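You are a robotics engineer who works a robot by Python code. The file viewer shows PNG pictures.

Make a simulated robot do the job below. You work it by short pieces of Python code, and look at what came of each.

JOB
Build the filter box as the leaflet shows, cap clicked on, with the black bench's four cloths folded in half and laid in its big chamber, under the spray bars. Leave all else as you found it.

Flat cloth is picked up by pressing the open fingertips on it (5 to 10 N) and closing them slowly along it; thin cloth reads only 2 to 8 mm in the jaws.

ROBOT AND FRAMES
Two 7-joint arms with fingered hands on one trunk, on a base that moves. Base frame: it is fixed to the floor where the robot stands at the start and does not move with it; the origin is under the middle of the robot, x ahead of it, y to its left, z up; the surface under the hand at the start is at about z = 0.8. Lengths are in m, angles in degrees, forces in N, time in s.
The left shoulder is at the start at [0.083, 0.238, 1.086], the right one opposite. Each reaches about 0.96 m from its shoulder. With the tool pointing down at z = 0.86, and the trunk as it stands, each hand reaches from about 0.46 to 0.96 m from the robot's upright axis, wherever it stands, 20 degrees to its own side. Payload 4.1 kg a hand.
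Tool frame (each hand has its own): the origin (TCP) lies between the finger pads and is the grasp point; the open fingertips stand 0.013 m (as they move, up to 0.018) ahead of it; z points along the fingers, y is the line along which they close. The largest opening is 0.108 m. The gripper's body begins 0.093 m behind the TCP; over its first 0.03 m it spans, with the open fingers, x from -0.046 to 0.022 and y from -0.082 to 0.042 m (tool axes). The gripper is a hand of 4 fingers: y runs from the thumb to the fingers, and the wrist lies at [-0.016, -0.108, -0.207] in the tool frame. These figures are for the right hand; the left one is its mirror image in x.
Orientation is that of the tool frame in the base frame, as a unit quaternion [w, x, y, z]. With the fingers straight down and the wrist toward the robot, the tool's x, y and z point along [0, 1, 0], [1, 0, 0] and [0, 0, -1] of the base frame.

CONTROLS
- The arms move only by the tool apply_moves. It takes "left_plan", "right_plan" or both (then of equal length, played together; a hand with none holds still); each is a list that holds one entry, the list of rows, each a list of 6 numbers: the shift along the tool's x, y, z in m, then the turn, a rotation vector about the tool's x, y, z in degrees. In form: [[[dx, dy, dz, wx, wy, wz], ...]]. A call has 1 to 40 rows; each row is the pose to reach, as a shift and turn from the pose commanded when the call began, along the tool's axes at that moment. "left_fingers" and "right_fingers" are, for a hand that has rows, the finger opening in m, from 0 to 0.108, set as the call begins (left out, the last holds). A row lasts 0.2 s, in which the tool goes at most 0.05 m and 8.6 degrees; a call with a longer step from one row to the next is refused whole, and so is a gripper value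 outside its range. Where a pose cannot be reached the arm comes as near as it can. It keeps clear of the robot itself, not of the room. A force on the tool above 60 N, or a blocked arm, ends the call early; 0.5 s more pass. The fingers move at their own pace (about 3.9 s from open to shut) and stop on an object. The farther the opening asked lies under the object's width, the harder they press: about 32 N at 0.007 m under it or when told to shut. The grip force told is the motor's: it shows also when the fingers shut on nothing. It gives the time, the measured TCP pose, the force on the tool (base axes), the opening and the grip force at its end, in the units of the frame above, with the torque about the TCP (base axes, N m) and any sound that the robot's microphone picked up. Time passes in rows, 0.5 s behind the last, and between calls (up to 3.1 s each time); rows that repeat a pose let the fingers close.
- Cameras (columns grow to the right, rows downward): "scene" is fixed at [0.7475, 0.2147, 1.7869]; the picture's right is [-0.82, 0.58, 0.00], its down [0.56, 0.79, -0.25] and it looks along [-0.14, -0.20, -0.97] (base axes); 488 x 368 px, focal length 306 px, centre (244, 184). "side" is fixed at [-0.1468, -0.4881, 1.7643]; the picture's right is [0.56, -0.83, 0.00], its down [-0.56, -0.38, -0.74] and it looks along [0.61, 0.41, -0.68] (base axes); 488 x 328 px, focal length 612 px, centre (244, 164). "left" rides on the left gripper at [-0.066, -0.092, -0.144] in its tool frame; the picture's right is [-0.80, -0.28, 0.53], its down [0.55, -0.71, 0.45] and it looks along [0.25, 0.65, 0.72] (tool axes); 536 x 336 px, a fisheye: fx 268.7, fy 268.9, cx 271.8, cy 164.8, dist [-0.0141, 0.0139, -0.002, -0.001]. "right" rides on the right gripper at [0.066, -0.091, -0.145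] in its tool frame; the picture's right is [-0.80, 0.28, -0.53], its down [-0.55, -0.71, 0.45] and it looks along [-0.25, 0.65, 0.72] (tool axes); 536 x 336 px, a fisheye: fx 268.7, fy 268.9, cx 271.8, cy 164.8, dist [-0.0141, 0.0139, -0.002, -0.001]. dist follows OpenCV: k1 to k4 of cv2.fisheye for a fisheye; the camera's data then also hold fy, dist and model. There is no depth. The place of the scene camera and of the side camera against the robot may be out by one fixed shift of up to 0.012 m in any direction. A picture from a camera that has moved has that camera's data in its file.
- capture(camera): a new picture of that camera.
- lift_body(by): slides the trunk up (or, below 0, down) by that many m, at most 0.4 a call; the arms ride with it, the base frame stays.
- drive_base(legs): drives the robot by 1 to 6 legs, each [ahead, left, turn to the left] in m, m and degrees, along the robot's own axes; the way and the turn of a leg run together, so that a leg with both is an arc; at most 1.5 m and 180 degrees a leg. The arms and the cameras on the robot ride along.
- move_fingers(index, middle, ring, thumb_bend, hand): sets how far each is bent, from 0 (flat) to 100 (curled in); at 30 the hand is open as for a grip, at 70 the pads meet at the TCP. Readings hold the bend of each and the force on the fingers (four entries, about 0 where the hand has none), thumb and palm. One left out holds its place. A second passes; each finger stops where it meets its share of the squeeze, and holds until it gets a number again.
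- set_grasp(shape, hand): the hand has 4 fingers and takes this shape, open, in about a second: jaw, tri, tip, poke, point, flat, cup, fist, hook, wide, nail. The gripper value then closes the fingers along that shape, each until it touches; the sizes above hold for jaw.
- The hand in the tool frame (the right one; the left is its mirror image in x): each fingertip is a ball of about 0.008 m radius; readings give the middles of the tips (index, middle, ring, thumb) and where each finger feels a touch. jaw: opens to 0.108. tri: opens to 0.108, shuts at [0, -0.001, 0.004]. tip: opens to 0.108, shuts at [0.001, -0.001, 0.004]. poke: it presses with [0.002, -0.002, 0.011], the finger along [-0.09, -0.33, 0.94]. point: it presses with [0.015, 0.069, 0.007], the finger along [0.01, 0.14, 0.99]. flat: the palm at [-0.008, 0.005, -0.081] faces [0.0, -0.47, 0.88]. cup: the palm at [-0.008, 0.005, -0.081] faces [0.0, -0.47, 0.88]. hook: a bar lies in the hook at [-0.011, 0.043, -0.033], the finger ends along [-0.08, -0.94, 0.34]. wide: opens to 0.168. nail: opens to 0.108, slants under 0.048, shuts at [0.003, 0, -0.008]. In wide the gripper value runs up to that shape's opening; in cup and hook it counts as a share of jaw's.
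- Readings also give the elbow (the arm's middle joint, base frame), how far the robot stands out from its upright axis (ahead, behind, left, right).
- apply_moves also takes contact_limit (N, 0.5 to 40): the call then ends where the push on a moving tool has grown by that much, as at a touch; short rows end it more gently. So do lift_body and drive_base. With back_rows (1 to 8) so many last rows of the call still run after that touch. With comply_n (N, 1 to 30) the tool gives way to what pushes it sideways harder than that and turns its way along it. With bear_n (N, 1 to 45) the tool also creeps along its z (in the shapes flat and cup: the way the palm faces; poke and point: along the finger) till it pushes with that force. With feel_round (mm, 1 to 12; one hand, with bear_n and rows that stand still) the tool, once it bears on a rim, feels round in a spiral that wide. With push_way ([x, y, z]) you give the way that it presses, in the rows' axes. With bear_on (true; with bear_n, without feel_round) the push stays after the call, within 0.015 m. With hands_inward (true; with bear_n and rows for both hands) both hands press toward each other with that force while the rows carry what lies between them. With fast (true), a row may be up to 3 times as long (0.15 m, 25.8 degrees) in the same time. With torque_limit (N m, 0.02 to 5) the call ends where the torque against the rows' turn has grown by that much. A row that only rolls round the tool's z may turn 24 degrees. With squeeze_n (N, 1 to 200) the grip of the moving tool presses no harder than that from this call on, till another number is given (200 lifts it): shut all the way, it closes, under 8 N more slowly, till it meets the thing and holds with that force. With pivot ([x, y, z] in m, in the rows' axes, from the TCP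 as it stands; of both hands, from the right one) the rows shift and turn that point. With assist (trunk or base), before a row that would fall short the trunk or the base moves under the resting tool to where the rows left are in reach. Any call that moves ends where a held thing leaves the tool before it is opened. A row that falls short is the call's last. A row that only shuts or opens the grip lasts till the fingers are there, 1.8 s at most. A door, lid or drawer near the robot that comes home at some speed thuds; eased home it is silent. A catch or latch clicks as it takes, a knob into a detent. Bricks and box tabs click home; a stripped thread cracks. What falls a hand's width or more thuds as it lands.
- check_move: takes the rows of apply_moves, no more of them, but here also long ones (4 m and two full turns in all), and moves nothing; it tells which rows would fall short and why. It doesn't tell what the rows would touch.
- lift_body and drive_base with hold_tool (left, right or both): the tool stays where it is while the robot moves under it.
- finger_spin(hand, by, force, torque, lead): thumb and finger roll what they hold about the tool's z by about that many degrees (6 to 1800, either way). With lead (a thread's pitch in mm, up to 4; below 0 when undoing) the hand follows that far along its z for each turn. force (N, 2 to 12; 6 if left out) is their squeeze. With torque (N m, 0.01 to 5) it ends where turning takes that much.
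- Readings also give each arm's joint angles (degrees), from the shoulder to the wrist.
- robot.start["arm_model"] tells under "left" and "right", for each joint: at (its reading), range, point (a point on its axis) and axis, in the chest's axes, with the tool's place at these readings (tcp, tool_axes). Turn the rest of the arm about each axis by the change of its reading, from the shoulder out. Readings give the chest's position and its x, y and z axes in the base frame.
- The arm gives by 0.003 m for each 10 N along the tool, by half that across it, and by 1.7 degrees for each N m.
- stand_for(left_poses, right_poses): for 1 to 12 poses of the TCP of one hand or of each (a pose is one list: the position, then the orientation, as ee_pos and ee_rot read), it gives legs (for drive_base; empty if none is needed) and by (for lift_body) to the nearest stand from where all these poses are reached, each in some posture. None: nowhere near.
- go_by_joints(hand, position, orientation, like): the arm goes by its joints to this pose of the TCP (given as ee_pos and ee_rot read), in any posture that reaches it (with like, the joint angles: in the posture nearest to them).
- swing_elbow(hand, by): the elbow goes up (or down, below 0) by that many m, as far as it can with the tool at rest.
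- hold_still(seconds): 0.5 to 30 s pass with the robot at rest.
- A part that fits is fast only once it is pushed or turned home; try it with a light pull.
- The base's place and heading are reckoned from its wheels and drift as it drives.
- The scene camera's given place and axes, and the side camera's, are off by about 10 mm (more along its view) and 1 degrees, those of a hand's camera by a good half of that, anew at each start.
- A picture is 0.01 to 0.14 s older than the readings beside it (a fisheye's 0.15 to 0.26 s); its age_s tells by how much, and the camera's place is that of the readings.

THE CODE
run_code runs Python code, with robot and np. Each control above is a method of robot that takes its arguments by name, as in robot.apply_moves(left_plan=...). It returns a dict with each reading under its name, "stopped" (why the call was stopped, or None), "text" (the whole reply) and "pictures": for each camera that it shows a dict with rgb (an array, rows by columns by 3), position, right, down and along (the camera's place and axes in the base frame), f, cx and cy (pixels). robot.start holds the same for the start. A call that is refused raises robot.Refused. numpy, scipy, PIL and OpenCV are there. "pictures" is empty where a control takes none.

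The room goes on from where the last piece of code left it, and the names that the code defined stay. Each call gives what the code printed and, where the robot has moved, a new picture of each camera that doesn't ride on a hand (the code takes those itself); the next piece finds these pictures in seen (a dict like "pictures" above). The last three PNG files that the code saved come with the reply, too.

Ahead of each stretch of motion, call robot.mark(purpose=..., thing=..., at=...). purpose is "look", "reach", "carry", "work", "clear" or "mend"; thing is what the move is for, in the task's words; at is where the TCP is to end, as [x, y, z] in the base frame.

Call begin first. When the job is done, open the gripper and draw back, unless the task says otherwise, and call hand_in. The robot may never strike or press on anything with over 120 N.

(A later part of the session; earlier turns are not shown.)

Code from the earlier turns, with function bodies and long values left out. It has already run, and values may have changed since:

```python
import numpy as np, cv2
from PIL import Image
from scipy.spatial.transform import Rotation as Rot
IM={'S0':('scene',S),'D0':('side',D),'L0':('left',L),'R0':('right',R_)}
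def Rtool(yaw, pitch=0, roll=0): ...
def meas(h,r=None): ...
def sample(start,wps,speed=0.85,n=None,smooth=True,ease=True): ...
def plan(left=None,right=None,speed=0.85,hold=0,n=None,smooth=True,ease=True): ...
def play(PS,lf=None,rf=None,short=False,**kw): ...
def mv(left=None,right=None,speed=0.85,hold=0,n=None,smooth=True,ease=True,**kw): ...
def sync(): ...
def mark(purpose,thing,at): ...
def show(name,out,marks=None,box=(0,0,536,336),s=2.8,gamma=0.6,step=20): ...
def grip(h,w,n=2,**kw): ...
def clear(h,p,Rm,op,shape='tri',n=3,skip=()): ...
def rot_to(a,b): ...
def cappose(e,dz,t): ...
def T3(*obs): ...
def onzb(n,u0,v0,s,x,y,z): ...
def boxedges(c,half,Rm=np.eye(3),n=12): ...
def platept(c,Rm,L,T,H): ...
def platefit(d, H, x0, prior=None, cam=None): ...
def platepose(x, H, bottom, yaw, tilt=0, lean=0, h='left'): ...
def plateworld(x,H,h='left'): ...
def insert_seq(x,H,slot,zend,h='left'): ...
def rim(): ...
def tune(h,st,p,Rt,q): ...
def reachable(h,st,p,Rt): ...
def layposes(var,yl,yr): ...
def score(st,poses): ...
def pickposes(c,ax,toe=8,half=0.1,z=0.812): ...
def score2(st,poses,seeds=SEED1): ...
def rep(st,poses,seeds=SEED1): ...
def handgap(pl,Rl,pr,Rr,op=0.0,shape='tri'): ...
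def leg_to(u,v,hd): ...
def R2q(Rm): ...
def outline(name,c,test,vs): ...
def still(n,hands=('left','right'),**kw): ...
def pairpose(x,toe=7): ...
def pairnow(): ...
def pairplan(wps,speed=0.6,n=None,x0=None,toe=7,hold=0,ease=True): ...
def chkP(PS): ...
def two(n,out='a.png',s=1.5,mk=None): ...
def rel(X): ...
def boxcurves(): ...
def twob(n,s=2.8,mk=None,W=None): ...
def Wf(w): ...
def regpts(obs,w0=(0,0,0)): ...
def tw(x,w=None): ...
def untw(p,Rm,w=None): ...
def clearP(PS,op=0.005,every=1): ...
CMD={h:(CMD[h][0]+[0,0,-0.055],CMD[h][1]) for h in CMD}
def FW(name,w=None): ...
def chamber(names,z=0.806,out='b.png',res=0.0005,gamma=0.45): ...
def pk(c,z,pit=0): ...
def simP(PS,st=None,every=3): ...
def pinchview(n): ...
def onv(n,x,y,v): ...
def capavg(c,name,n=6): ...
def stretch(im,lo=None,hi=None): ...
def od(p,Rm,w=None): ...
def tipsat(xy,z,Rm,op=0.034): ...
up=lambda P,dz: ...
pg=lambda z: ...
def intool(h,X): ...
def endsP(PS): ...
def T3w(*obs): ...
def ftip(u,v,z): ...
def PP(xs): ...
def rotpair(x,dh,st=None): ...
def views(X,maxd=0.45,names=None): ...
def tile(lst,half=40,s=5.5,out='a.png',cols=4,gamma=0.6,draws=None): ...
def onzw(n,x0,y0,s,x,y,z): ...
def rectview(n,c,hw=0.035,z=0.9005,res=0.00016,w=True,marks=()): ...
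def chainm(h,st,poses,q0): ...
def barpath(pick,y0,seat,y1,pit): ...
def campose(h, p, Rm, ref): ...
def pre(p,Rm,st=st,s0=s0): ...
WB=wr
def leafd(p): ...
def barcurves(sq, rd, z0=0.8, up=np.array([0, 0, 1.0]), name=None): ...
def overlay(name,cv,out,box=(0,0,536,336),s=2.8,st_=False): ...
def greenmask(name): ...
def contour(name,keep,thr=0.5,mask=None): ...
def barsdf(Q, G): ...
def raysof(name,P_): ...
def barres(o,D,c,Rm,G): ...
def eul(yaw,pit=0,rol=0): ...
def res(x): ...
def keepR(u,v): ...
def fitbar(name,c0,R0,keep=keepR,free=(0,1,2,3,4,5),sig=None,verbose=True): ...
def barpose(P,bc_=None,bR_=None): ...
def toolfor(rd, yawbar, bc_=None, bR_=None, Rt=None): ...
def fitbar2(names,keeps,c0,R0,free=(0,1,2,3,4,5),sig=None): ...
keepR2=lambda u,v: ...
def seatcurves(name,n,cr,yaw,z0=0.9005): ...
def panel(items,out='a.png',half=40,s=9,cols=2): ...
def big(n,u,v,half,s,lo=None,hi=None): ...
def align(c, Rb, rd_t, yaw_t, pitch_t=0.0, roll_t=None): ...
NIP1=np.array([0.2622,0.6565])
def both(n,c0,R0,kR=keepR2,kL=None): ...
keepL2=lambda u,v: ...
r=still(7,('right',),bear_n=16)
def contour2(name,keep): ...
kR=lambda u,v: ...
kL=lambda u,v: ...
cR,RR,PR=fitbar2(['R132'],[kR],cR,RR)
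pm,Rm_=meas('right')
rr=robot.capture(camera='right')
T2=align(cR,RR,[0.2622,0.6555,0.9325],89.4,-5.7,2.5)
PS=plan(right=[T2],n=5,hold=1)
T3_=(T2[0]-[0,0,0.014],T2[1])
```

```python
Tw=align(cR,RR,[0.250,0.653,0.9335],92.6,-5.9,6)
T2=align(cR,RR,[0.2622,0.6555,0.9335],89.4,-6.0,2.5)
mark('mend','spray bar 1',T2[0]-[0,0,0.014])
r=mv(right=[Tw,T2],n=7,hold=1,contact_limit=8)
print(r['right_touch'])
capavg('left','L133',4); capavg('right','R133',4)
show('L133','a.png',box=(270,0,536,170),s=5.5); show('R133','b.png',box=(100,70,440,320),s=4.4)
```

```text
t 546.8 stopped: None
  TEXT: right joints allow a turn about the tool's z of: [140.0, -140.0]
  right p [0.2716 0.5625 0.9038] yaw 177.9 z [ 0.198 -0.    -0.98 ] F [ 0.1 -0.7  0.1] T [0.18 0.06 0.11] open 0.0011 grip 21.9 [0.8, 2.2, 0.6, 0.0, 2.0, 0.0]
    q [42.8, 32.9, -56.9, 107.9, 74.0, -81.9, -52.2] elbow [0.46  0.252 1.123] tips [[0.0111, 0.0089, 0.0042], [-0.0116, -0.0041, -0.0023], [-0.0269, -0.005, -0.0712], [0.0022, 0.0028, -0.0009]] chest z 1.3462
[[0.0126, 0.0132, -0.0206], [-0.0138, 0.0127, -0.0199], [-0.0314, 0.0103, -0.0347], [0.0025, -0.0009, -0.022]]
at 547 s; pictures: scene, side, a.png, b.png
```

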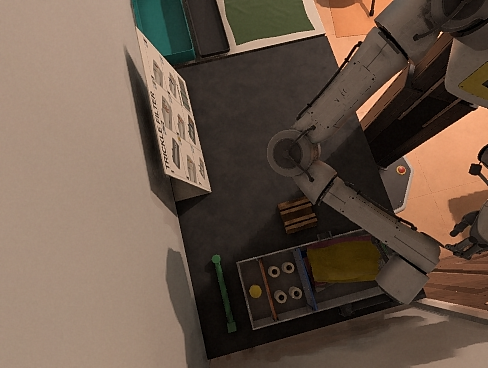

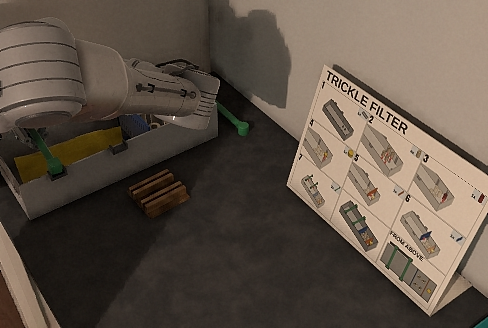

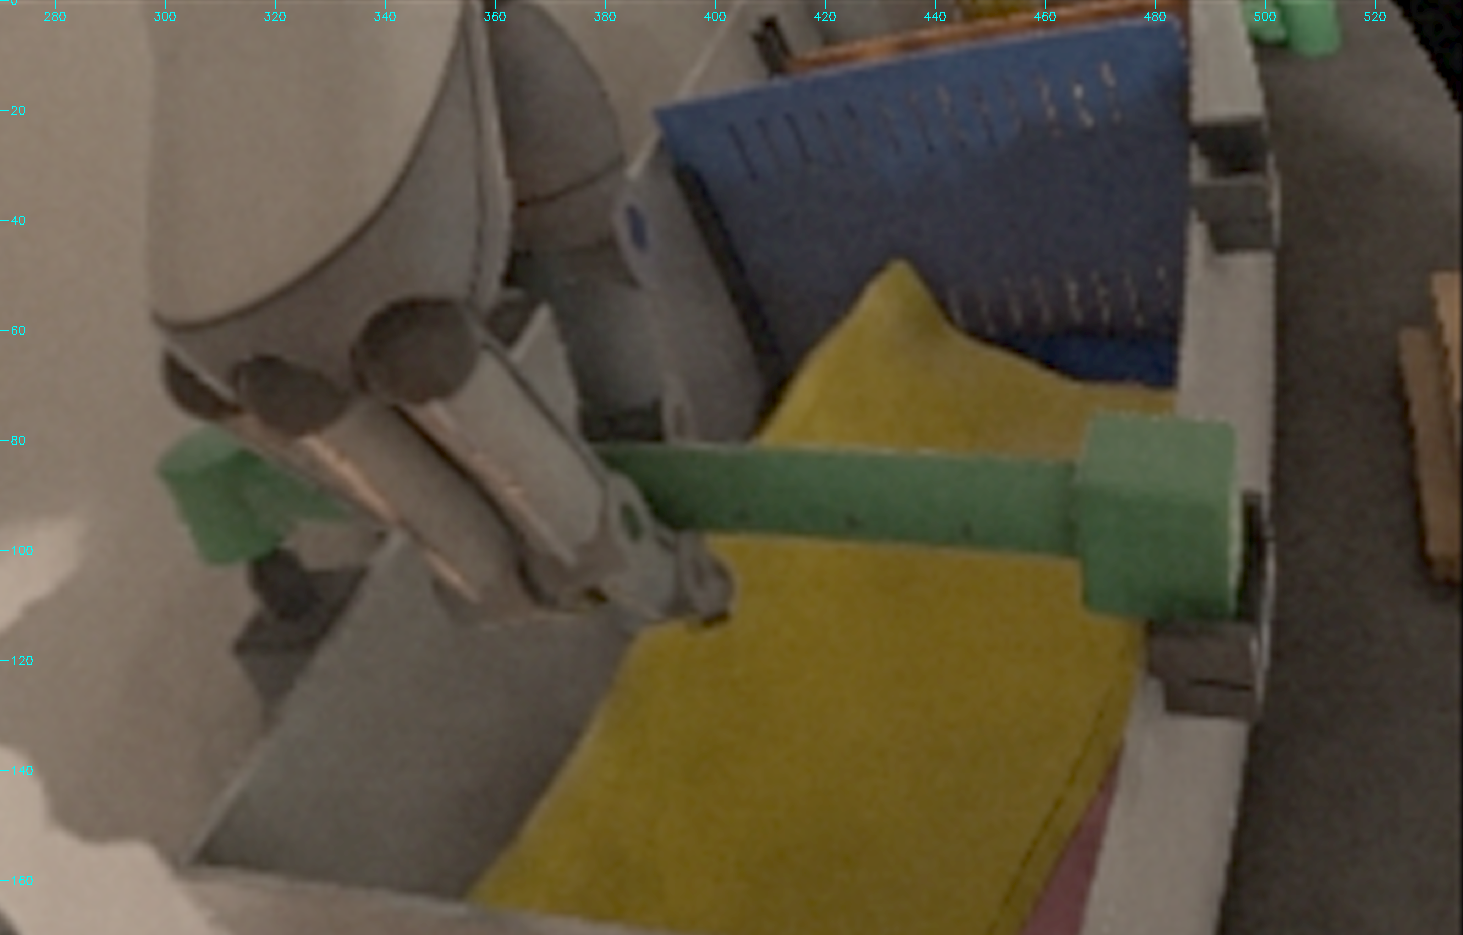

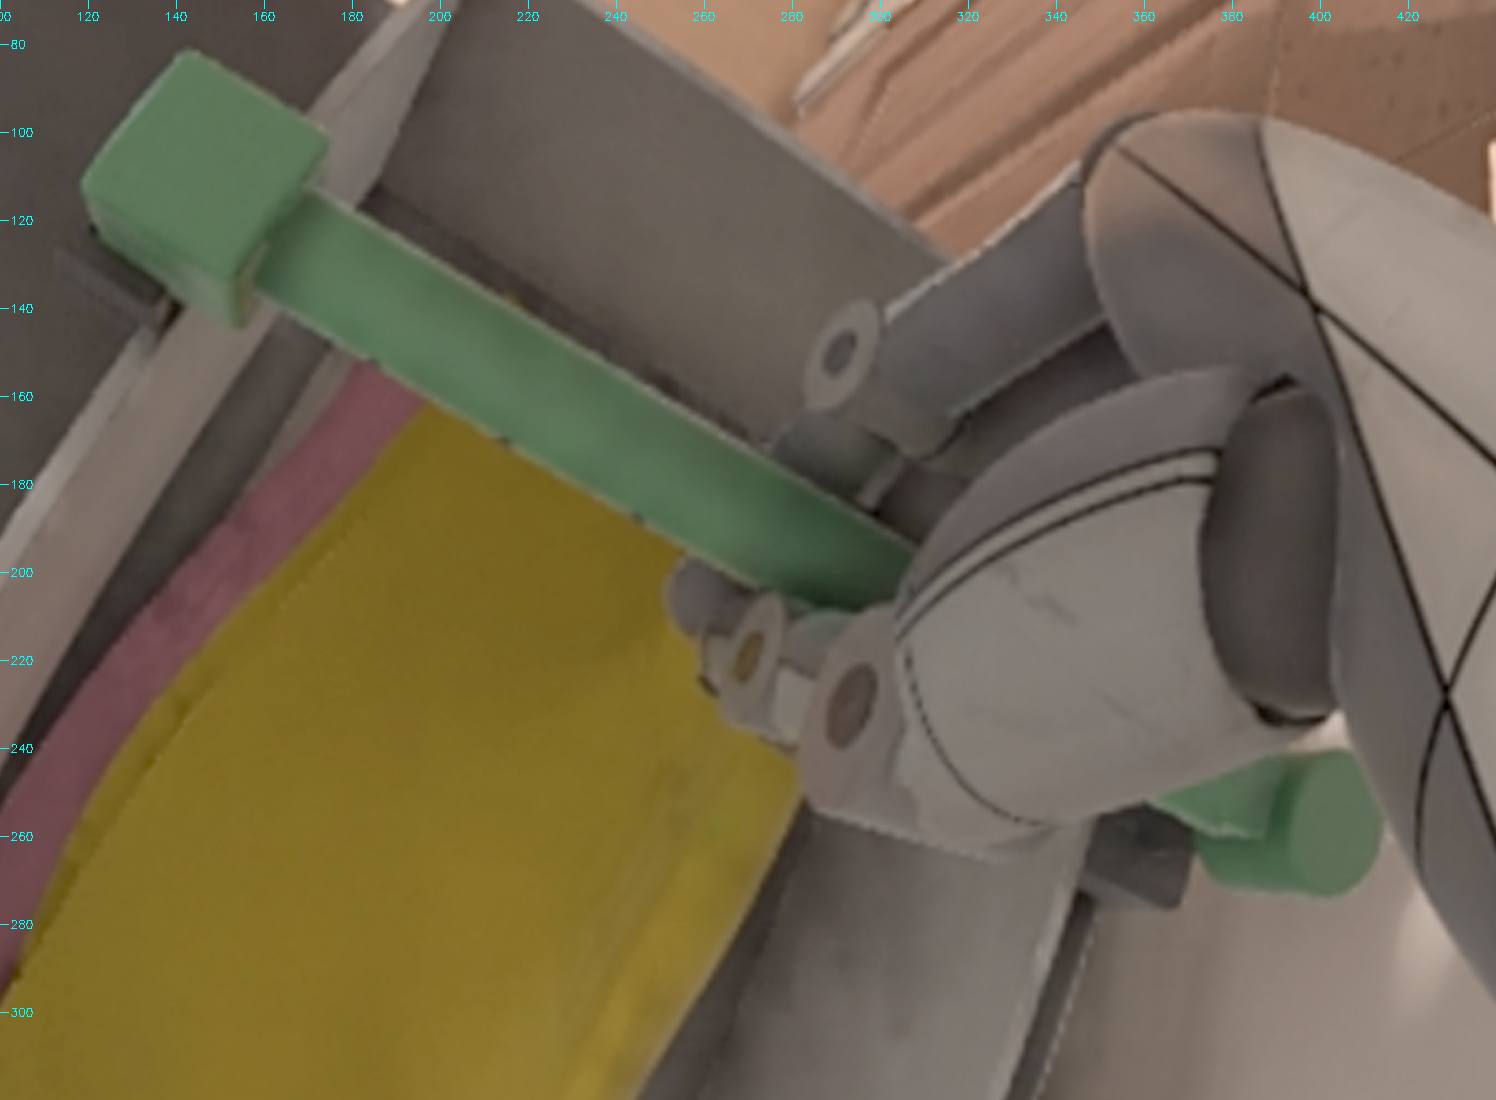

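```python
R0_=Rot.from_euler('ZYX',[89.4,-6,5],degrees=True).as_matrix(); c0=np.array([0.2622,0.6555,0.9335])-R0_[:,0]*0.197
kL=lambda u,v:((u>405)&(u<505)&(v>72)&(v<111))|((u>285)&(u<322)&(v>76)&(v<110)&((u<309)|(v>96)))
cR,RR,PR=fitbar2(['R133'],[kR],c0,R0_); cL,RL,PL=fitbar2(['L133'],[kL],c0,R0_)
cvL=seatcurves('L133',NIP1-[0,0.001],[0.260,0.451],-0.65,0.898)[:6]+barcurves(cL,cL+RL[:,0]*0.197,up=RL[:,2])
cvR=seatcurves('R133',NIP1,[0.260,0.451],-0.65,0.898)[:6]+barcurves(cR,cR+RR[:,0]*0.197,up=RR[:,2])
panel([('L133',318,100,cvL),('L133',482,100,cvL),('R133',380,255,cvR),('R133',143,117,cvR)],out='b.png')
for c_,R_ in ((cR,RR),(cL,RL)): print('socket mouth',(c_+R_[:,0]*0.197-R_[:,2]*0.012).round(4))
```

```text
['R133'] n [305] rms 0.39 sq [0.2598 0.4583 0.9127] rd [0.264  0.6541 0.9339] ypr [88.76 -6.17  7.53]
['L133'] n [194] rms 0.35 sq [0.2621 0.4579 0.9136] rd [0.2633 0.654  0.9326] ypr [89.65 -5.51  8.65]
socket mouth [0.2624 0.6554 0.922 ]
socket mouth [0.2615 0.6551 0.9207]
at 547 s; pictures: b.png
```

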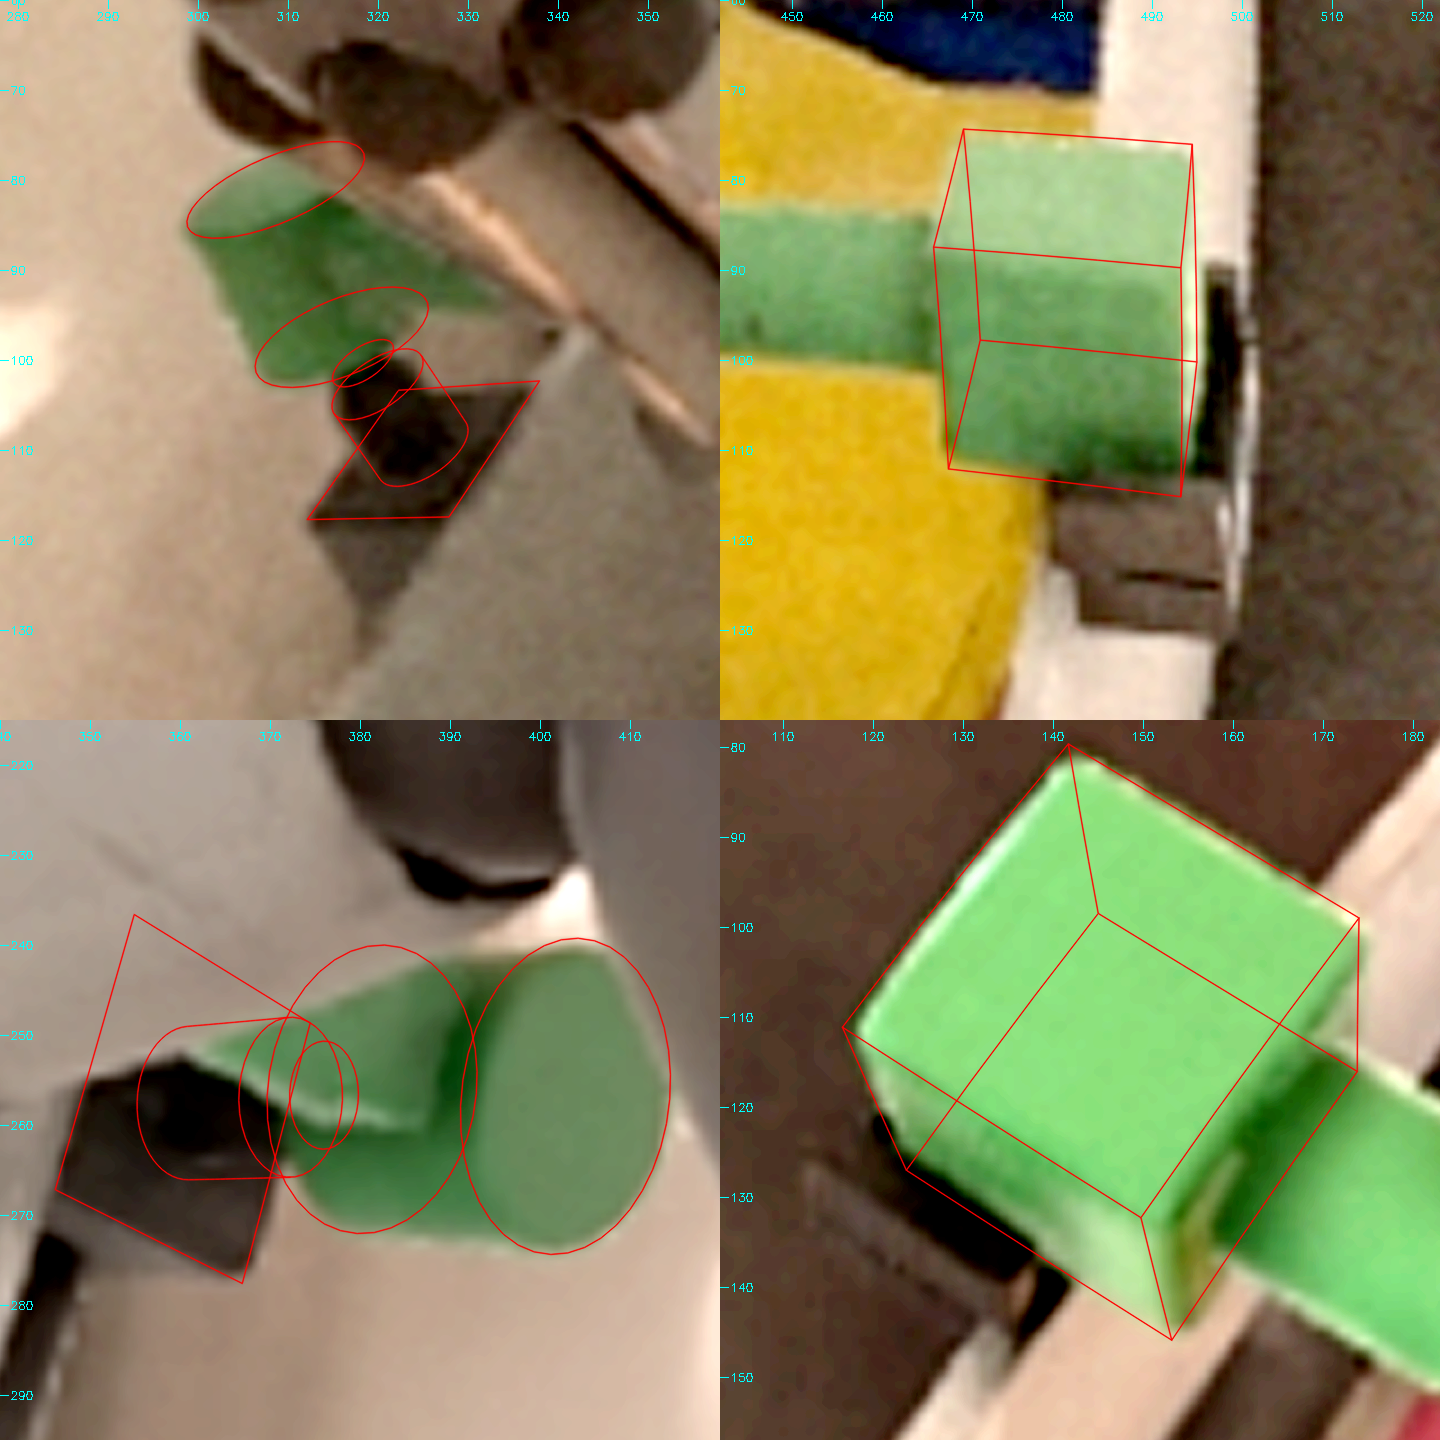

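```python
Tw=align(cR,RR,[0.2622,0.6555,0.927],89.3,-4.5,3.0)
T2=align(cR,RR,[0.2618,0.656,0.909],89.4,0,1.5)
print(Tw[0],T2[0],T2[1][:,2].round(3),clear('right',*untw(*T2),0.0,'tri',2),clear('right',*untw(*T2),0.035,'tri',2))
PS=plan(right=[Tw,T2],n=8,hold=1); chkP(PS)
r=play(PS,contact_limit=8)
print(r['right_touch'])
capavg('left','L134',4); capavg('right','R134',4)
R0_=Rot.from_euler('ZYX',[89.4,0,0],degrees=True).as_matrix(); c0=np.array([0.2618,0.656,0.910])-R0_[:,0]*0.197
kL=lambda u,v:((u>405)&(u<505)&(v>72)&(v<111))|((u>295)&(u<328)&(v>90)&(v<122)&((u<313)|(v>108)))
cR,RR,PR=fitbar2(['R134'],[kR],c0,R0_); cL,RL,PL=fitbar2(['L134'],[kL],c0,R0_)
panel([('L134',318,100,[]),('L134',482,100,[]),('R134',380,255,[]),('R134',143,117,[])],out='b.png')
```

```text
[0.27230666 0.56274487 0.90082071] [0.27254883 0.56145799 0.89044234] [ 0.302 -0.106 -0.947] [(0.0238, 'boxN', 'middle'), (0.0317, 'manif', 'ring')] [(0.0165, 'boxN', 'middle'), (0.0317, 'manif', 'ring')]
9 rows: every row is in reach
right 
t 549.1 stopped: None
  TEXT: right joints allow a turn about the tool's z of: [130.0, -120.0]
  right p [0.2719 0.5615 0.8918] yaw -179.8 z [ 0.298 -0.105 -0.949] F [-1.3 -1.1  3.4] T [0.2  0.1  0.22] open 0.0 grip 21.9 [0.8, 2.3, 5.4, 0.1, 3.6, 0.0]
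    q [46.2, 29.5, -61.1, 103.3, 73.0, -87.0, -49.0] elbow [0.448 0.282 1.129] tips [[0.0085, 0.0106, 0.005], [-0.0095, -0.0042, -0.0007], [-0.0269, -0.005, -0.0712], [0.0022, 0.0028, -0.0009]] chest z 1.3462
[[0.0108, 0.0146, -0.0203], [-0.0089, 0.0132, -0.0204], [-0.0314, 0.0093, -0.0341], [0.0028, -0.0017, -0.0221]]
['R134'] n [309] rms 0.41 sq [0.2574 0.4586 0.911 ] rd [0.2622 0.6556 0.9129] ypr [88.63 -0.55  2.91]
['L134'] n [181] rms 0.62 sq [0.2584 0.4571 0.9114] rd [0.2613 0.6541 0.9119] ypr [89.15 -0.13  1.07]
at 549 s; pictures: scene, side, b.png
```

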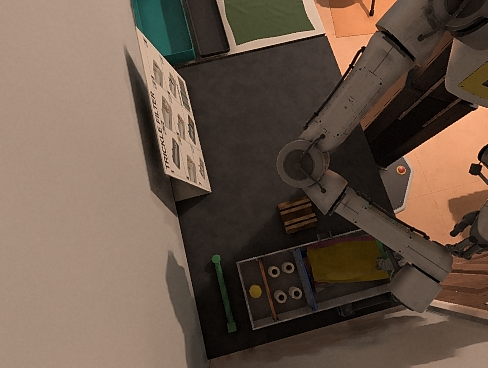

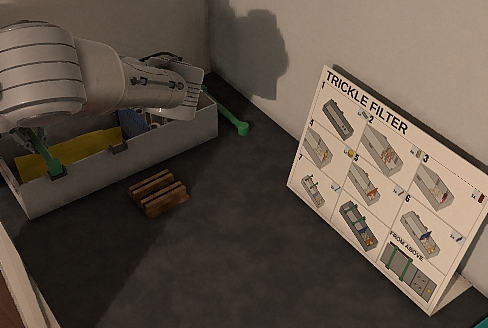

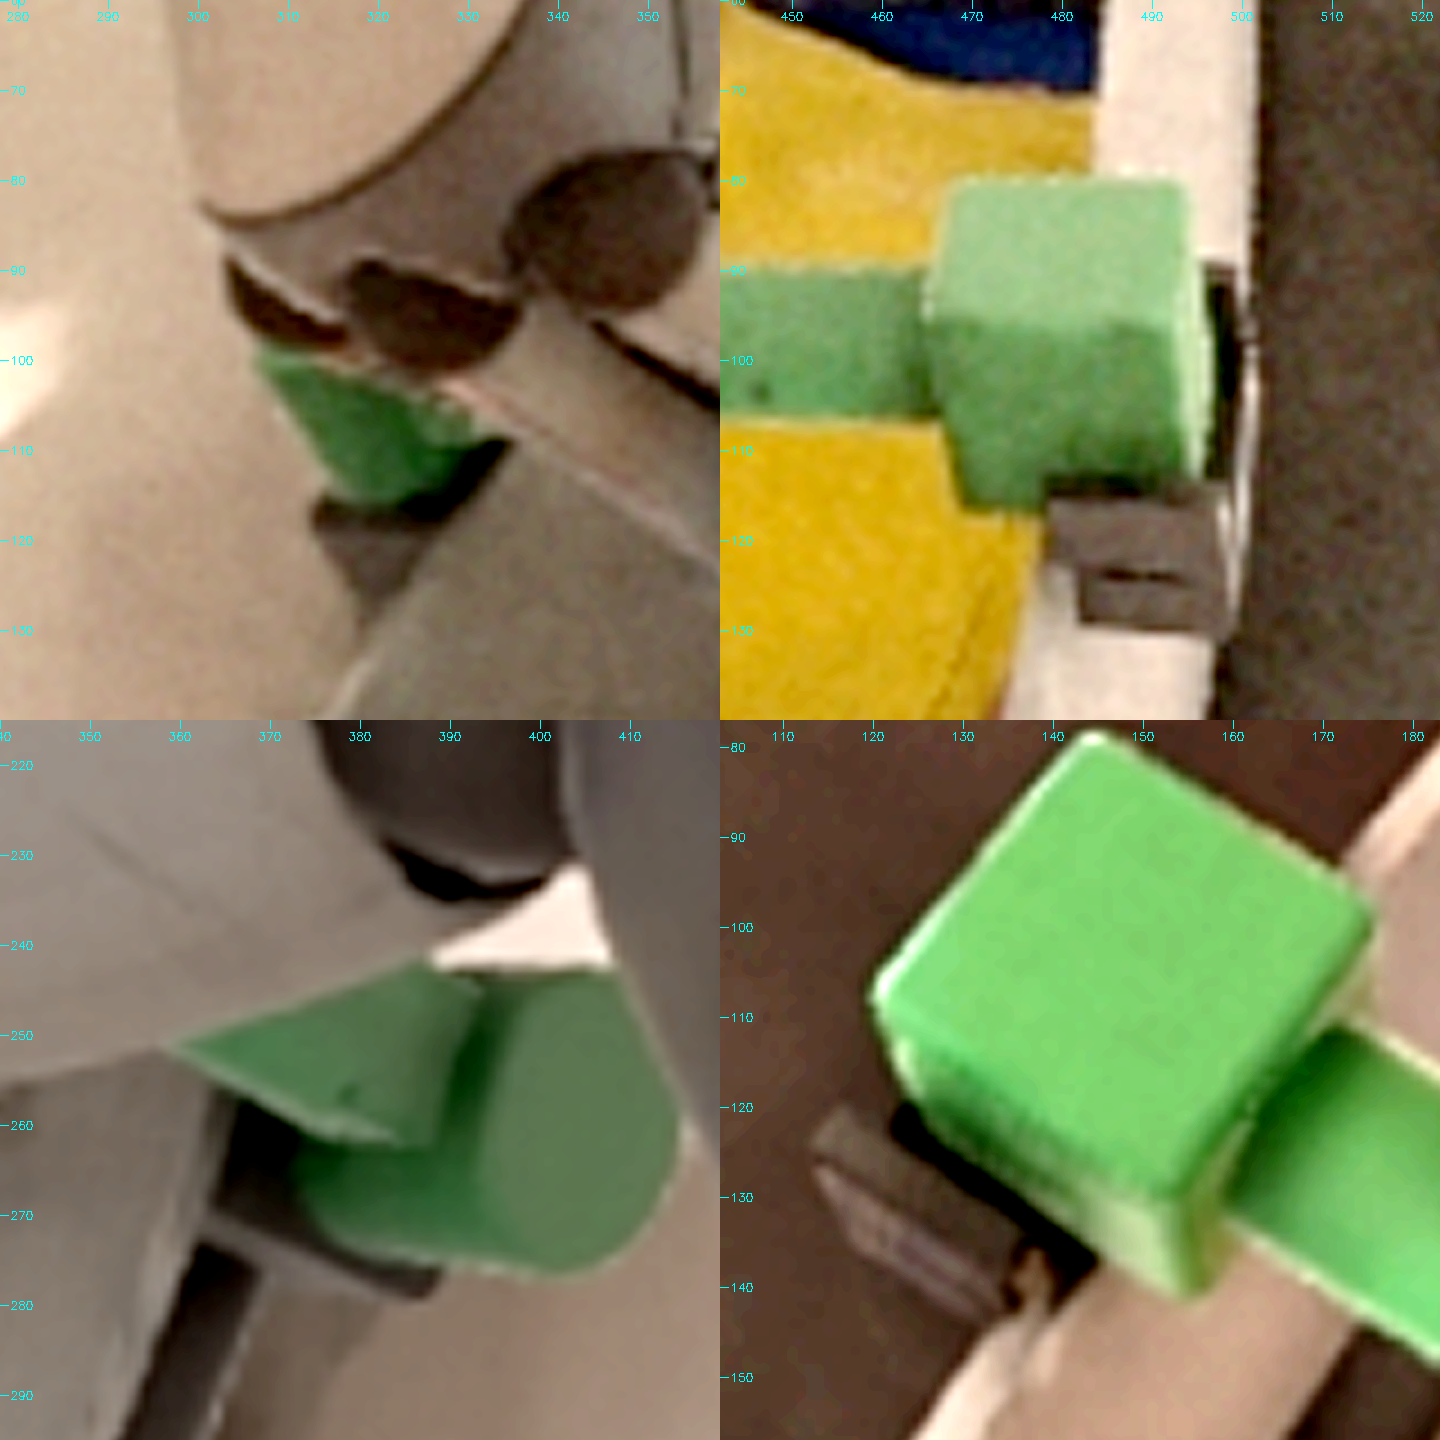

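```python
print([ (k,IM[k][0]) for k in list(IM)[:40]])
ps=capavg('side','D134',8)
im=Image.fromarray(ps['rgb']).crop((280,55,488,325)).resize((1040,1350),Image.LANCZOS); im.save('a.png')
import glob,os
print(sorted(glob.glob('*.png'))[:80])
```

```text
[('S0', 'scene'), ('D0', 'side'), ('L0', 'left'), ('R0', 'right'), ('R1', 'right'), ('L1', 'left'), ('L2', 'left'), ('S2', 'scene'), ('L3', 'left'), ('L4', 'left'), ('L5', 'left'), ('L6', 'left'), ('L7', 'left'), ('L8', 'left'), ('L9', 'left'), ('L10', 'left'), ('L11', 'left'), ('L12', 'left'), ('L13', 'left'), ('L14', 'left'), ('L15', 'left'), ('L16', 'left'), ('L17', 'left'), ('L18', 'left'), ('L19', 'left'), ('L20', 'left'), ('L21', 'left'), ('L22', 'left'), ('L23', 'left'), ('D23', 'side'), ('L24', 'left'), ('D24', 'side'), ('L25', 'left'), ('D25', 'side'), ('S25', 'scene'), ('L26', 'left'), ('D26', 'side'), ('S26', 'scene'), ('L27', 'left'), ('D27', 'side')]
['L.png', 'R.png', 'a.png', 'b.png', 'c.png', 'k0a.png', 'k0b.png', 'k0c.png', 'k1.png', 'k2.png', 'k3.png']
at 549 s; pictures: a.png
```

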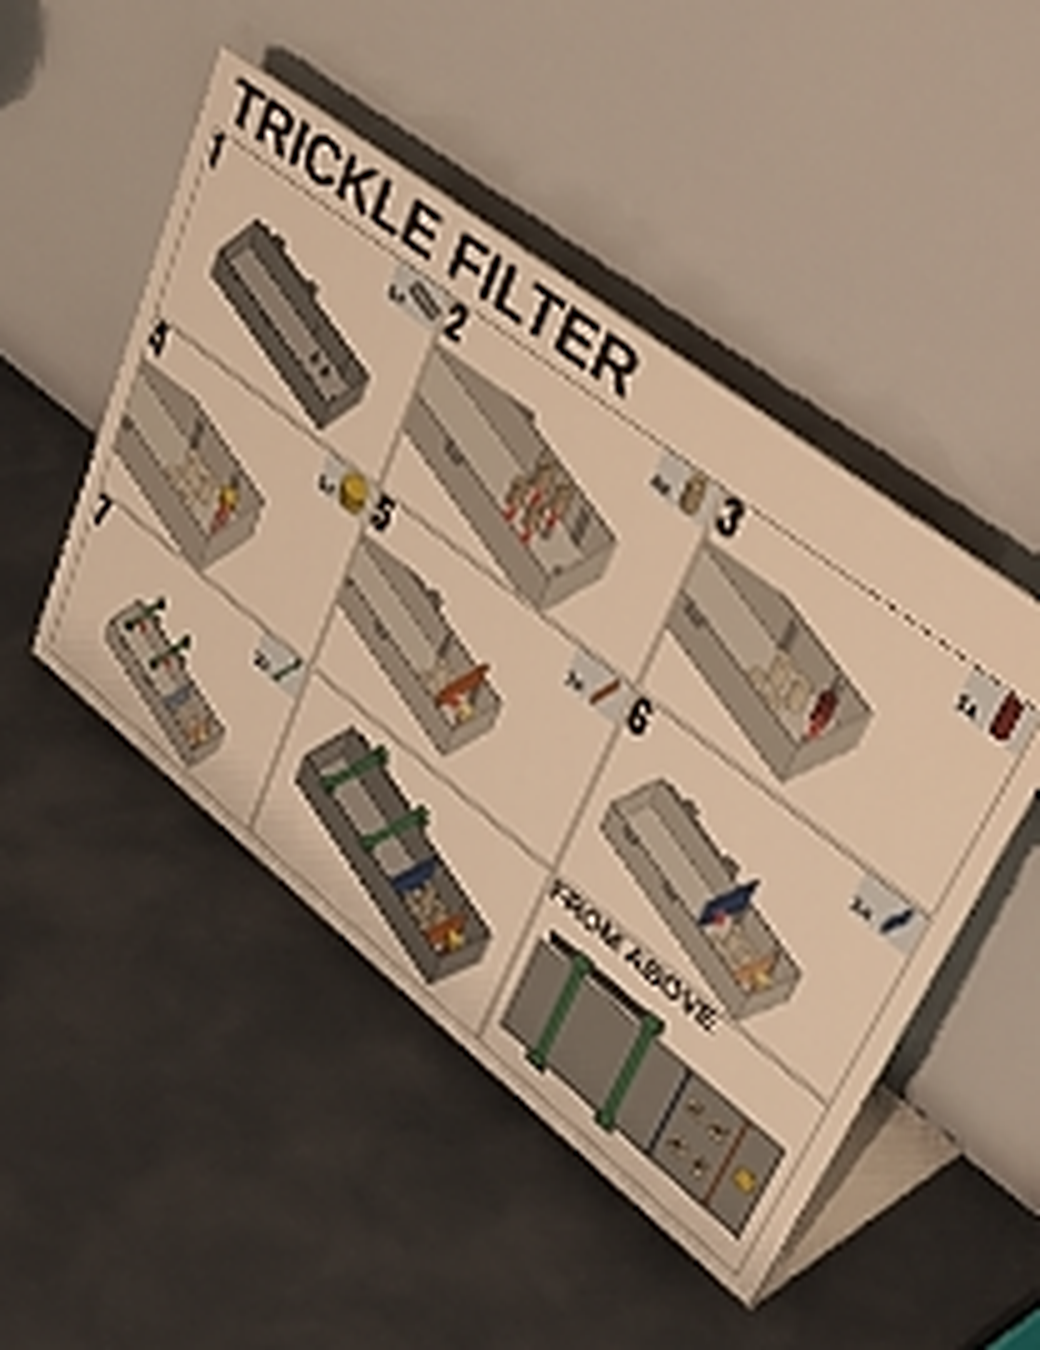

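```python
B2=od([0.7087,0.540,0.8145],Rtool(0,-6)); print(B2[0])
for pit in (0,-3,-6,-9):
    for op in (0.036,):
        print(pit,op,clear('right',[0.7087,0.54,0.8145],Rtool(0,pit),op,'tri',4,skip=('bench',)))
P0=CMD['right']; zt=P0[1][:,2]
H2=(B2[0]+[0.003,0.003,0.07],B2[1])
W=[(P0[0]-zt*0.04,P0[1]),(np.array([0.30,0.555,0.965]),Rtool(170,-12)),(np.array([0.45,0.535,0.99]),Rtool(115,-6)),(np.array([0.62,0.525,0.99]),Rtool(50,-6)),(np.array([0.715,0.528,0.955]),Rtool(4,-6)),H2]
PS=plan(right=W,speed=0.92,hold=0)
simP(PS); chkP(PS)
for P in PS['right'][::2]: print(P[0].round(3),clear('right',*untw(*P),0.04,'tri',2),handgap(*CMD['left'],*P,0.04)[0])
```

```text
[0.71866286 0.52331148 0.8145    ]
0 0.036 [(-0.0035, 'boxF', 'thumb'), (0.0279, 'backwall', 'middle'), (0.0369, 'boxR', 'palm'), (0.0437, 'boxL', 'cam')]
-3 0.036 [(0.0019, 'boxF', 'thumb'), (0.026, 'backwall', 'middle'), (0.0399, 'boxR', 'palm'), (0.0477, 'boxL', 'cam')]
-6 0.036 [(0.0072, 'boxF', 'thumb'), (0.0243, 'backwall', 'middle'), (0.0432, 'boxR', 'palm'), (0.0514, 'boxL', 'cam')]
-9 0.036 [(0.012, 'boxF', 'thumb'), (0.0227, 'backwall', 'middle'), (0.0469, 'boxR', 'palm'), (0.0548, 'boxL', 'cam')]
right 0 [0.263 0.565 0.913] err 0.000 0.0 marg 29 [ 50.  30. -63. 105.  76. -86. -46.] elb [0.45 0.29 1.15]
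right 3 [0.326 0.55  0.972] err 0.000 0.0 marg 30 [ 49.  46. -57. 114.  81. -74. -37.] elb [0.51 0.22 1.19]
right 6 [0.389 0.541 0.986] err 0.000 0.0 marg 28 [ 46.  54. -54. 116.  77. -66. -21.] elb [0.53 0.17 1.21]
right 9 [0.449 0.535 0.99 ] err 0.000 0.0 marg 29 [ 41.  60. -52. 115.  70. -59.  -3.] elb [0.54 0.12 1.22]
right 12 [0.511 0.53  0.99 ] err 0.000 0.0 marg 32 [ 38.  62. -50. 112.  59. -58.  18.] elb [0.54 0.1  1.22]
right 15 [0.573 0.526 0.99 ] err 0.000 0.0 marg 36 [ 37.  62. -48. 108.  50. -61.  38.] elb [0.54 0.1  1.22]
right 18 [0.629 0.525 0.99 ] err 0.000 0.0 marg 43 [ 38.  60. -48. 101.  42. -68.  57.] elb [0.54 0.11 1.21]
right 21 [0.685 0.527 0.979] err 0.000 0.0 marg 41 [ 42.  55. -49.  90.  38. -74.  73.] elb [0.53 0.15 1.2 ]
right 24 [0.719 0.528 0.934] err 0.000 0.0 marg 37 [ 44.  48. -51.  75.  34. -78.  88.] elb [0.52 0.19 1.18]
right 26 [0.722 0.526 0.885] err 0.000 0.0 marg 41 [ 43.  44. -53.  67.  32. -74.  91.] elb [0.5  0.2  1.16]
27 rows: every row is in reach
right 
[0.263 0.565 0.913] [(0.0228, 'boxN', 'middle'), (0.0378, 'manif', 'ring')] 0.0667
[0.303 0.554 0.966] [(0.0692, 'manif', 'middle'), (0.0757, 'boxL', 'middle')] 0.1078
[0.348 0.547 0.978] [(0.077, 'manif', 'middle'), (0.0852, 'boxL', 'middle')] 0.1598
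[0.389 0.541 0.986] [(0.0827, 'manif', 'middle'), (0.0897, 'cradles', 'thumb')] 0.2064
[0.428 0.537 0.989] [(0.0779, 'blueIn', 'thumb'), (0.0863, 'manif', 'middle')] 0.2552
[0.469 0.533 0.99 ] [(0.0658, 'blueIn', 'middle'), (0.0935, 'boxR', 'thumb')] 0.3072
[0.511 0.53  0.99 ] [(0.0664, 'blueIn', 'index'), (0.0913, 'boxR', 'thumb')] 0.3403
[0.552 0.527 0.99 ] [(0.0884, 'blueIn', 'index'), (0.0904, 'boxR', 'thumb')] 0.3576
[0.592 0.525 0.99 ] [(0.0845, 'boxF', 'middle'), (0.0908, 'boxR', 'thumb')] 0.3792
[0.629 0.525 0.99 ] [(0.0744, 'boxF', 'middle'), (0.0924, 'boxR', 'thumb')] 0.4047
[0.667 0.526 0.984] [(0.0732, 'boxF', 'index'), (0.079, 'backwall', 'middle')] 0.4378
[0.7   0.528 0.971] [(0.0418, 'backwall', 'middle'), (0.0627, 'boxF', 'thumb')] 0.4717
[0.719 0.528 0.934] [(0.0231, 'backwall', 'middle'), (0.0367, 'boxF', 'thumb')] 0.47
[0.722 0.526 0.885] [(0.0164, 'boxF', 'thumb'), (0.0205, 'backwall', 'middle')] 0.4602
at 549 s; pictures: scene, side
```

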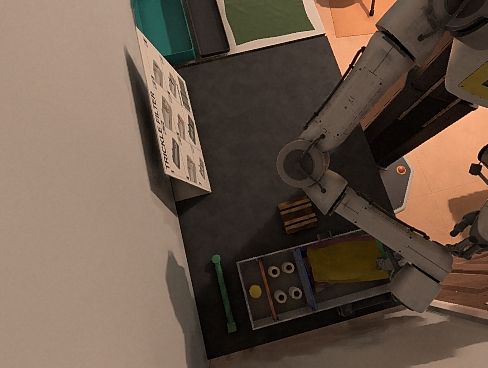

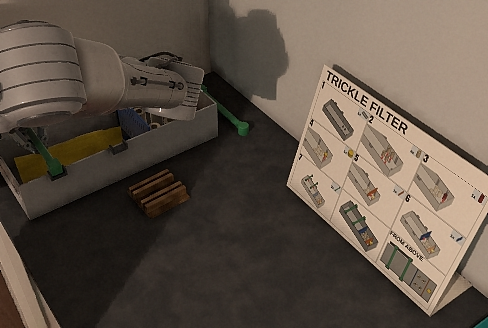

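```python
P0=CMD['right']; zt=P0[1][:,2]; yt=P0[1][:,1]
mark('clear','spray bar 1',P0[0]-zt*0.04)
r=grip('right',0.04,n=1); print(r['right_touch'])
ok=r['right_opening']>0.035 and max(r['right_finger forces'][:2]+[r['right_finger forces'][4]])<1.5
print(ok)
if ok:
    B2=od([0.7087,0.540,0.8155],Rtool(0,-8)); H2=(B2[0]+[0.003,0.003,0.06],B2[1])
    W=[(P0[0]-zt*0.042+yt*0.005,P0[1]),(np.array([0.295,0.557,0.968]),Rtool(170,-13)),(np.array([0.45,0.535,0.99]),Rtool(115,-8)),(np.array([0.62,0.525,0.99]),Rtool(50,-8)),(np.array([0.715,0.528,0.955]),Rtool(4,-8)),H2]
    P1=sample(P0,W[:1],n=3,ease=False)
    PS={'right':P1+sample(W[0],W[1:],speed=0.92)}
    print(len(PS['right']))
    mark('reach','spray bar 2',B2[0])
    r=play(PS)
    capavg('left','L135',4); capavg('right','R135',4)
    show('L135','a.png',box=(270,0,536,170),s=5.5); show('R135','b.png')
```

```text
t 551.2 stopped: None
  TEXT: right joints allow a turn about the tool's z of: [130.0, -120.0]
  right p [0.2713 0.5626 0.8943] yaw 179.8 z [ 0.295 -0.096 -0.951] F [-0.6  0.3 11.6] T [0.3  0.22 0.05] open 0.0399 grip 0.0 [0.0, 0.0, 10.1, 0.1, 0.1, 0.0]
    q [46.2, 29.7, -60.8, 103.6, 73.0, -86.7, -48.9] elbow [0.449 0.281 1.129] tips [[0.0093, 0.0272, 0.0038], [-0.0097, 0.0266, 0.0039], [-0.0269, -0.0077, -0.0583], [-0.002, -0.027, 0.0033]] chest z 1.3463
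[None, None, [-0.03, 0.0068, -0.0323], None]
True
29
t 558.2 stopped: None
  TEXT: right joints allow a turn about the tool's z of: [40.0, -100.0]
  right p [0.7215 0.5263 0.8726] yaw -0.8 z [-0.143 -0.002 -0.99 ] F [ 0.   0.2 -0.2] T [0.15 0.07 0.14] open 0.0399 grip 0.1 [0.1, 0.0, 0.1, 0.0, 0.0, 0.1]
    q [36.9, 33.4, -29.2, 62.8, 17.5, -78.2, 76.3] elbow [0.462 0.221 1.109] tips [[0.0093, 0.0272, 0.0038], [-0.0097, 0.0266, 0.0039], [-0.0264, -0.0073, -0.0605], [-0.002, -0.027, 0.0033]] chest z 1.3456
at 558 s; pictures: scene, side, a.png, b.png
```

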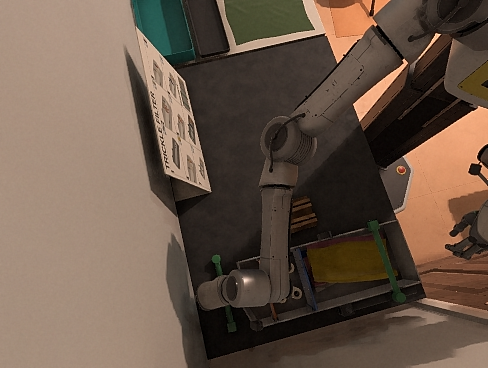

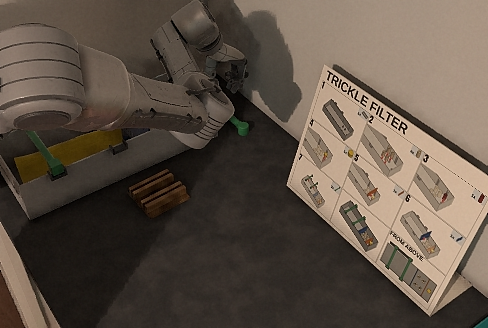

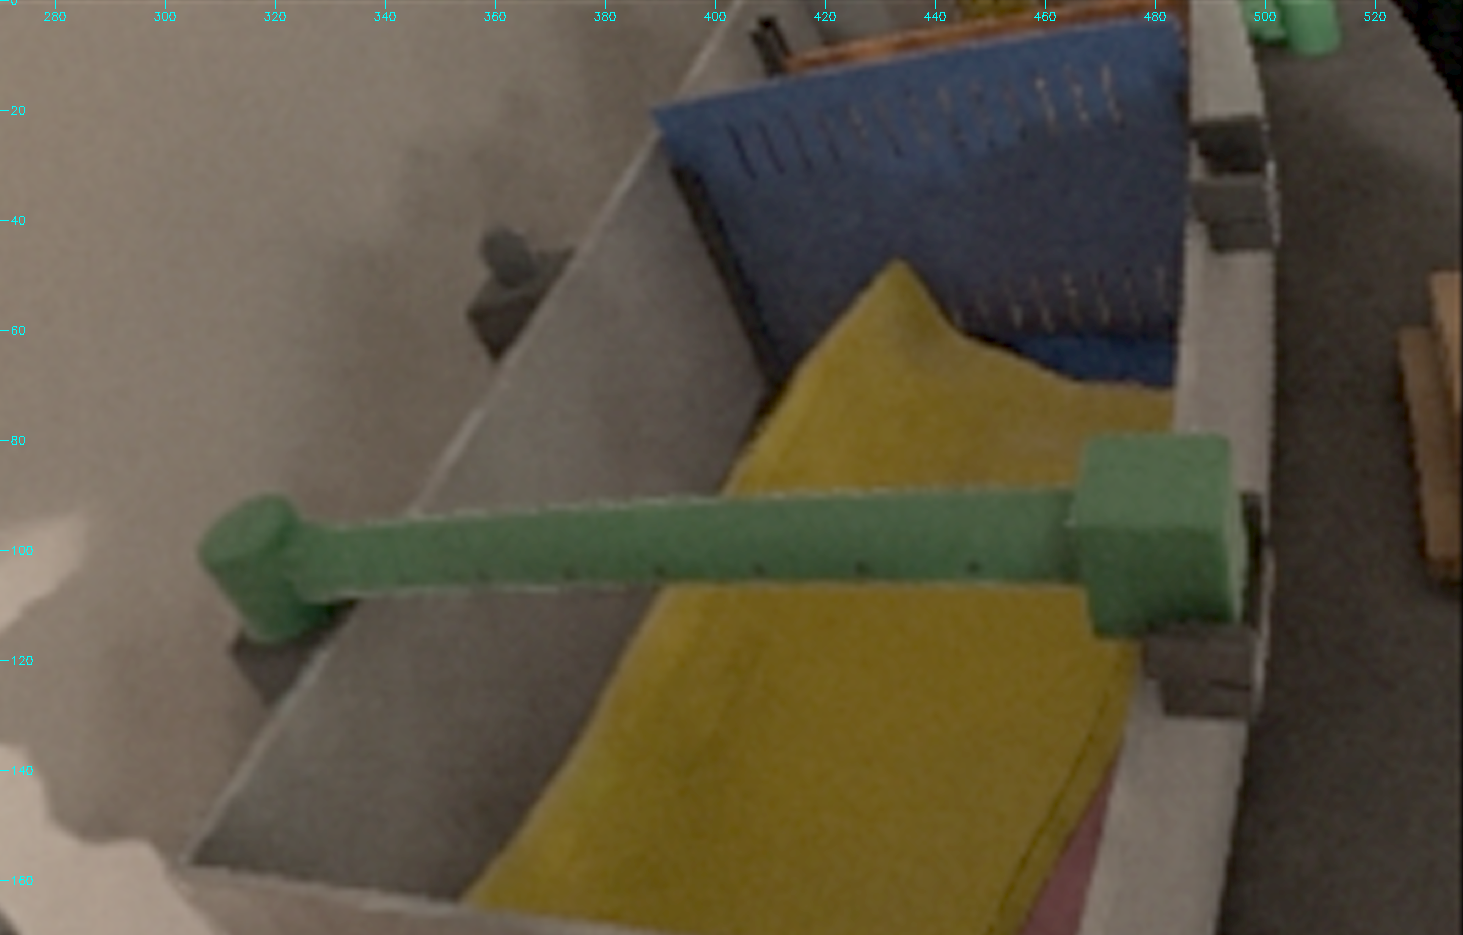

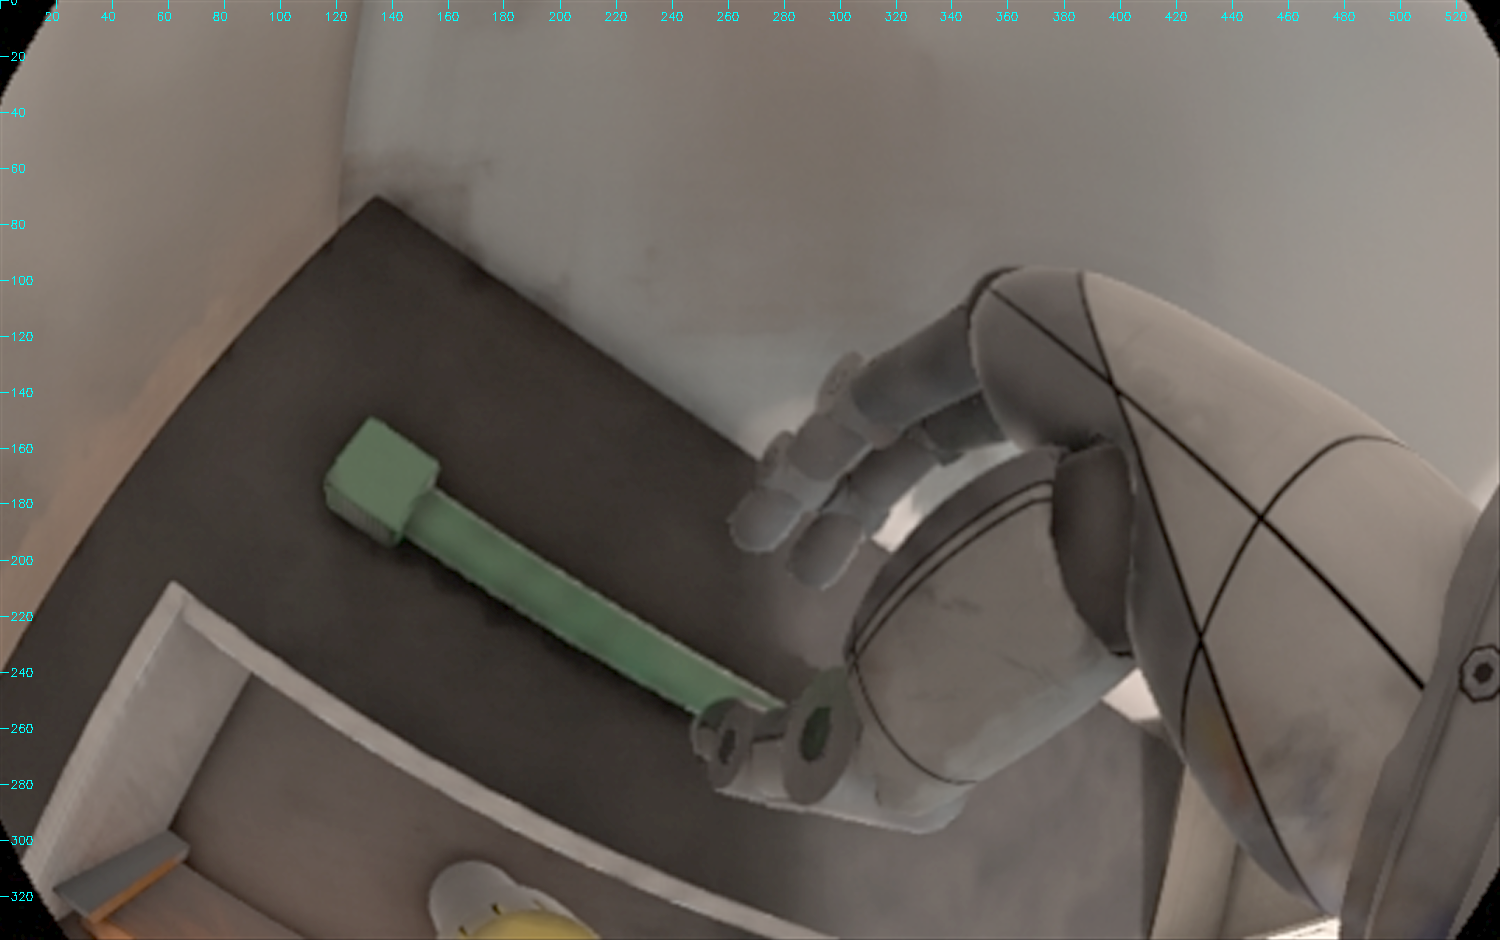

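```python
capavg('right','R136',4)
kR=lambda u,v:((u>100)&(u<245)&(v>140)&(v<250))
R0_=Rot.from_euler('ZYX',[-90.8,0,0],degrees=True).as_matrix(); c0=Wf(WB)(np.array([0.7085,0.6385,0.812])); print(c0)
c2,R2,P_=fitbar2(['R136'],[kR],c0,R0_,free=(0,1,3))
c2f,R2f,P_=fitbar2(['R136'],[kR],c0,R0_,free=(0,1,2,3))
print('mid',(c2+R2[:,0]*0.0985).round(4),(c2f+R2f[:,0]*0.0985).round(4))
print(CMD['right'][0],meas('right')[0])
# box far wall in this picture
print('box corner',onzb('R136',0,0,2.8,172,580,0.8985),'rim',onzb('R136',0,0,2.8,500,812,0.8985),onzb('R136',0,0,2.8,830,937,0.8985),'bench corner',onzb('R136',0,0,2.8,378,196,0.80),onzb('R136',0,0,2.8,755,457,0.80))
overlay('R136',barcurves(c2,c2+R2[:,0]*0.197,name='R136'),'a.png',box=(90,120,330,300),s=6);
kL=lambda u,v:((u>335)&(u<505)&(v>72)&(v<111))|((u>295)&(u<328)&(v>85)&(v<122))
R0_=Rot.from_euler('ZYX',[89.4,0,0],degrees=True).as_matrix(); c0=np.array([0.2618,0.656,0.910])-R0_[:,0]*0.197
cL,RL,PL=fitbar2(['L135'],[kL],c0,R0_)
```

```text
[0.72006887 0.62180165 0.812     ]
['R136'] n [237] rms 0.98 sq [0.7168 0.6251 0.812 ] rd [0.7131 0.4281 0.812 ] ypr [-91.06   0.     0.  ]
['R136'] n [237] rms 0.96 sq [0.7189 0.6265 0.8053] rd [0.7148 0.4296 0.8053] ypr [-91.2   0.    0. ]
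mid [0.715  0.5266 0.812 ] [0.7169 0.5281 0.8053]
[0.72166286 0.52631148 0.8755    ] [0.72153773 0.52632271 0.8726    ]
box corner [0.6568 0.6331 0.8985] rim [0.6533 0.5667 0.8985] [0.6548 0.4962 0.8985] bench corner [0.8072 0.6939 0.8   ] [0.8055 0.521  0.8   ]
['L135'] n [310] rms 0.46 sq [0.2634 0.458  0.9091] rd [0.2622 0.655  0.9112] ypr [90.34 -0.6   0.36]
at 558 s; pictures: a.png
```

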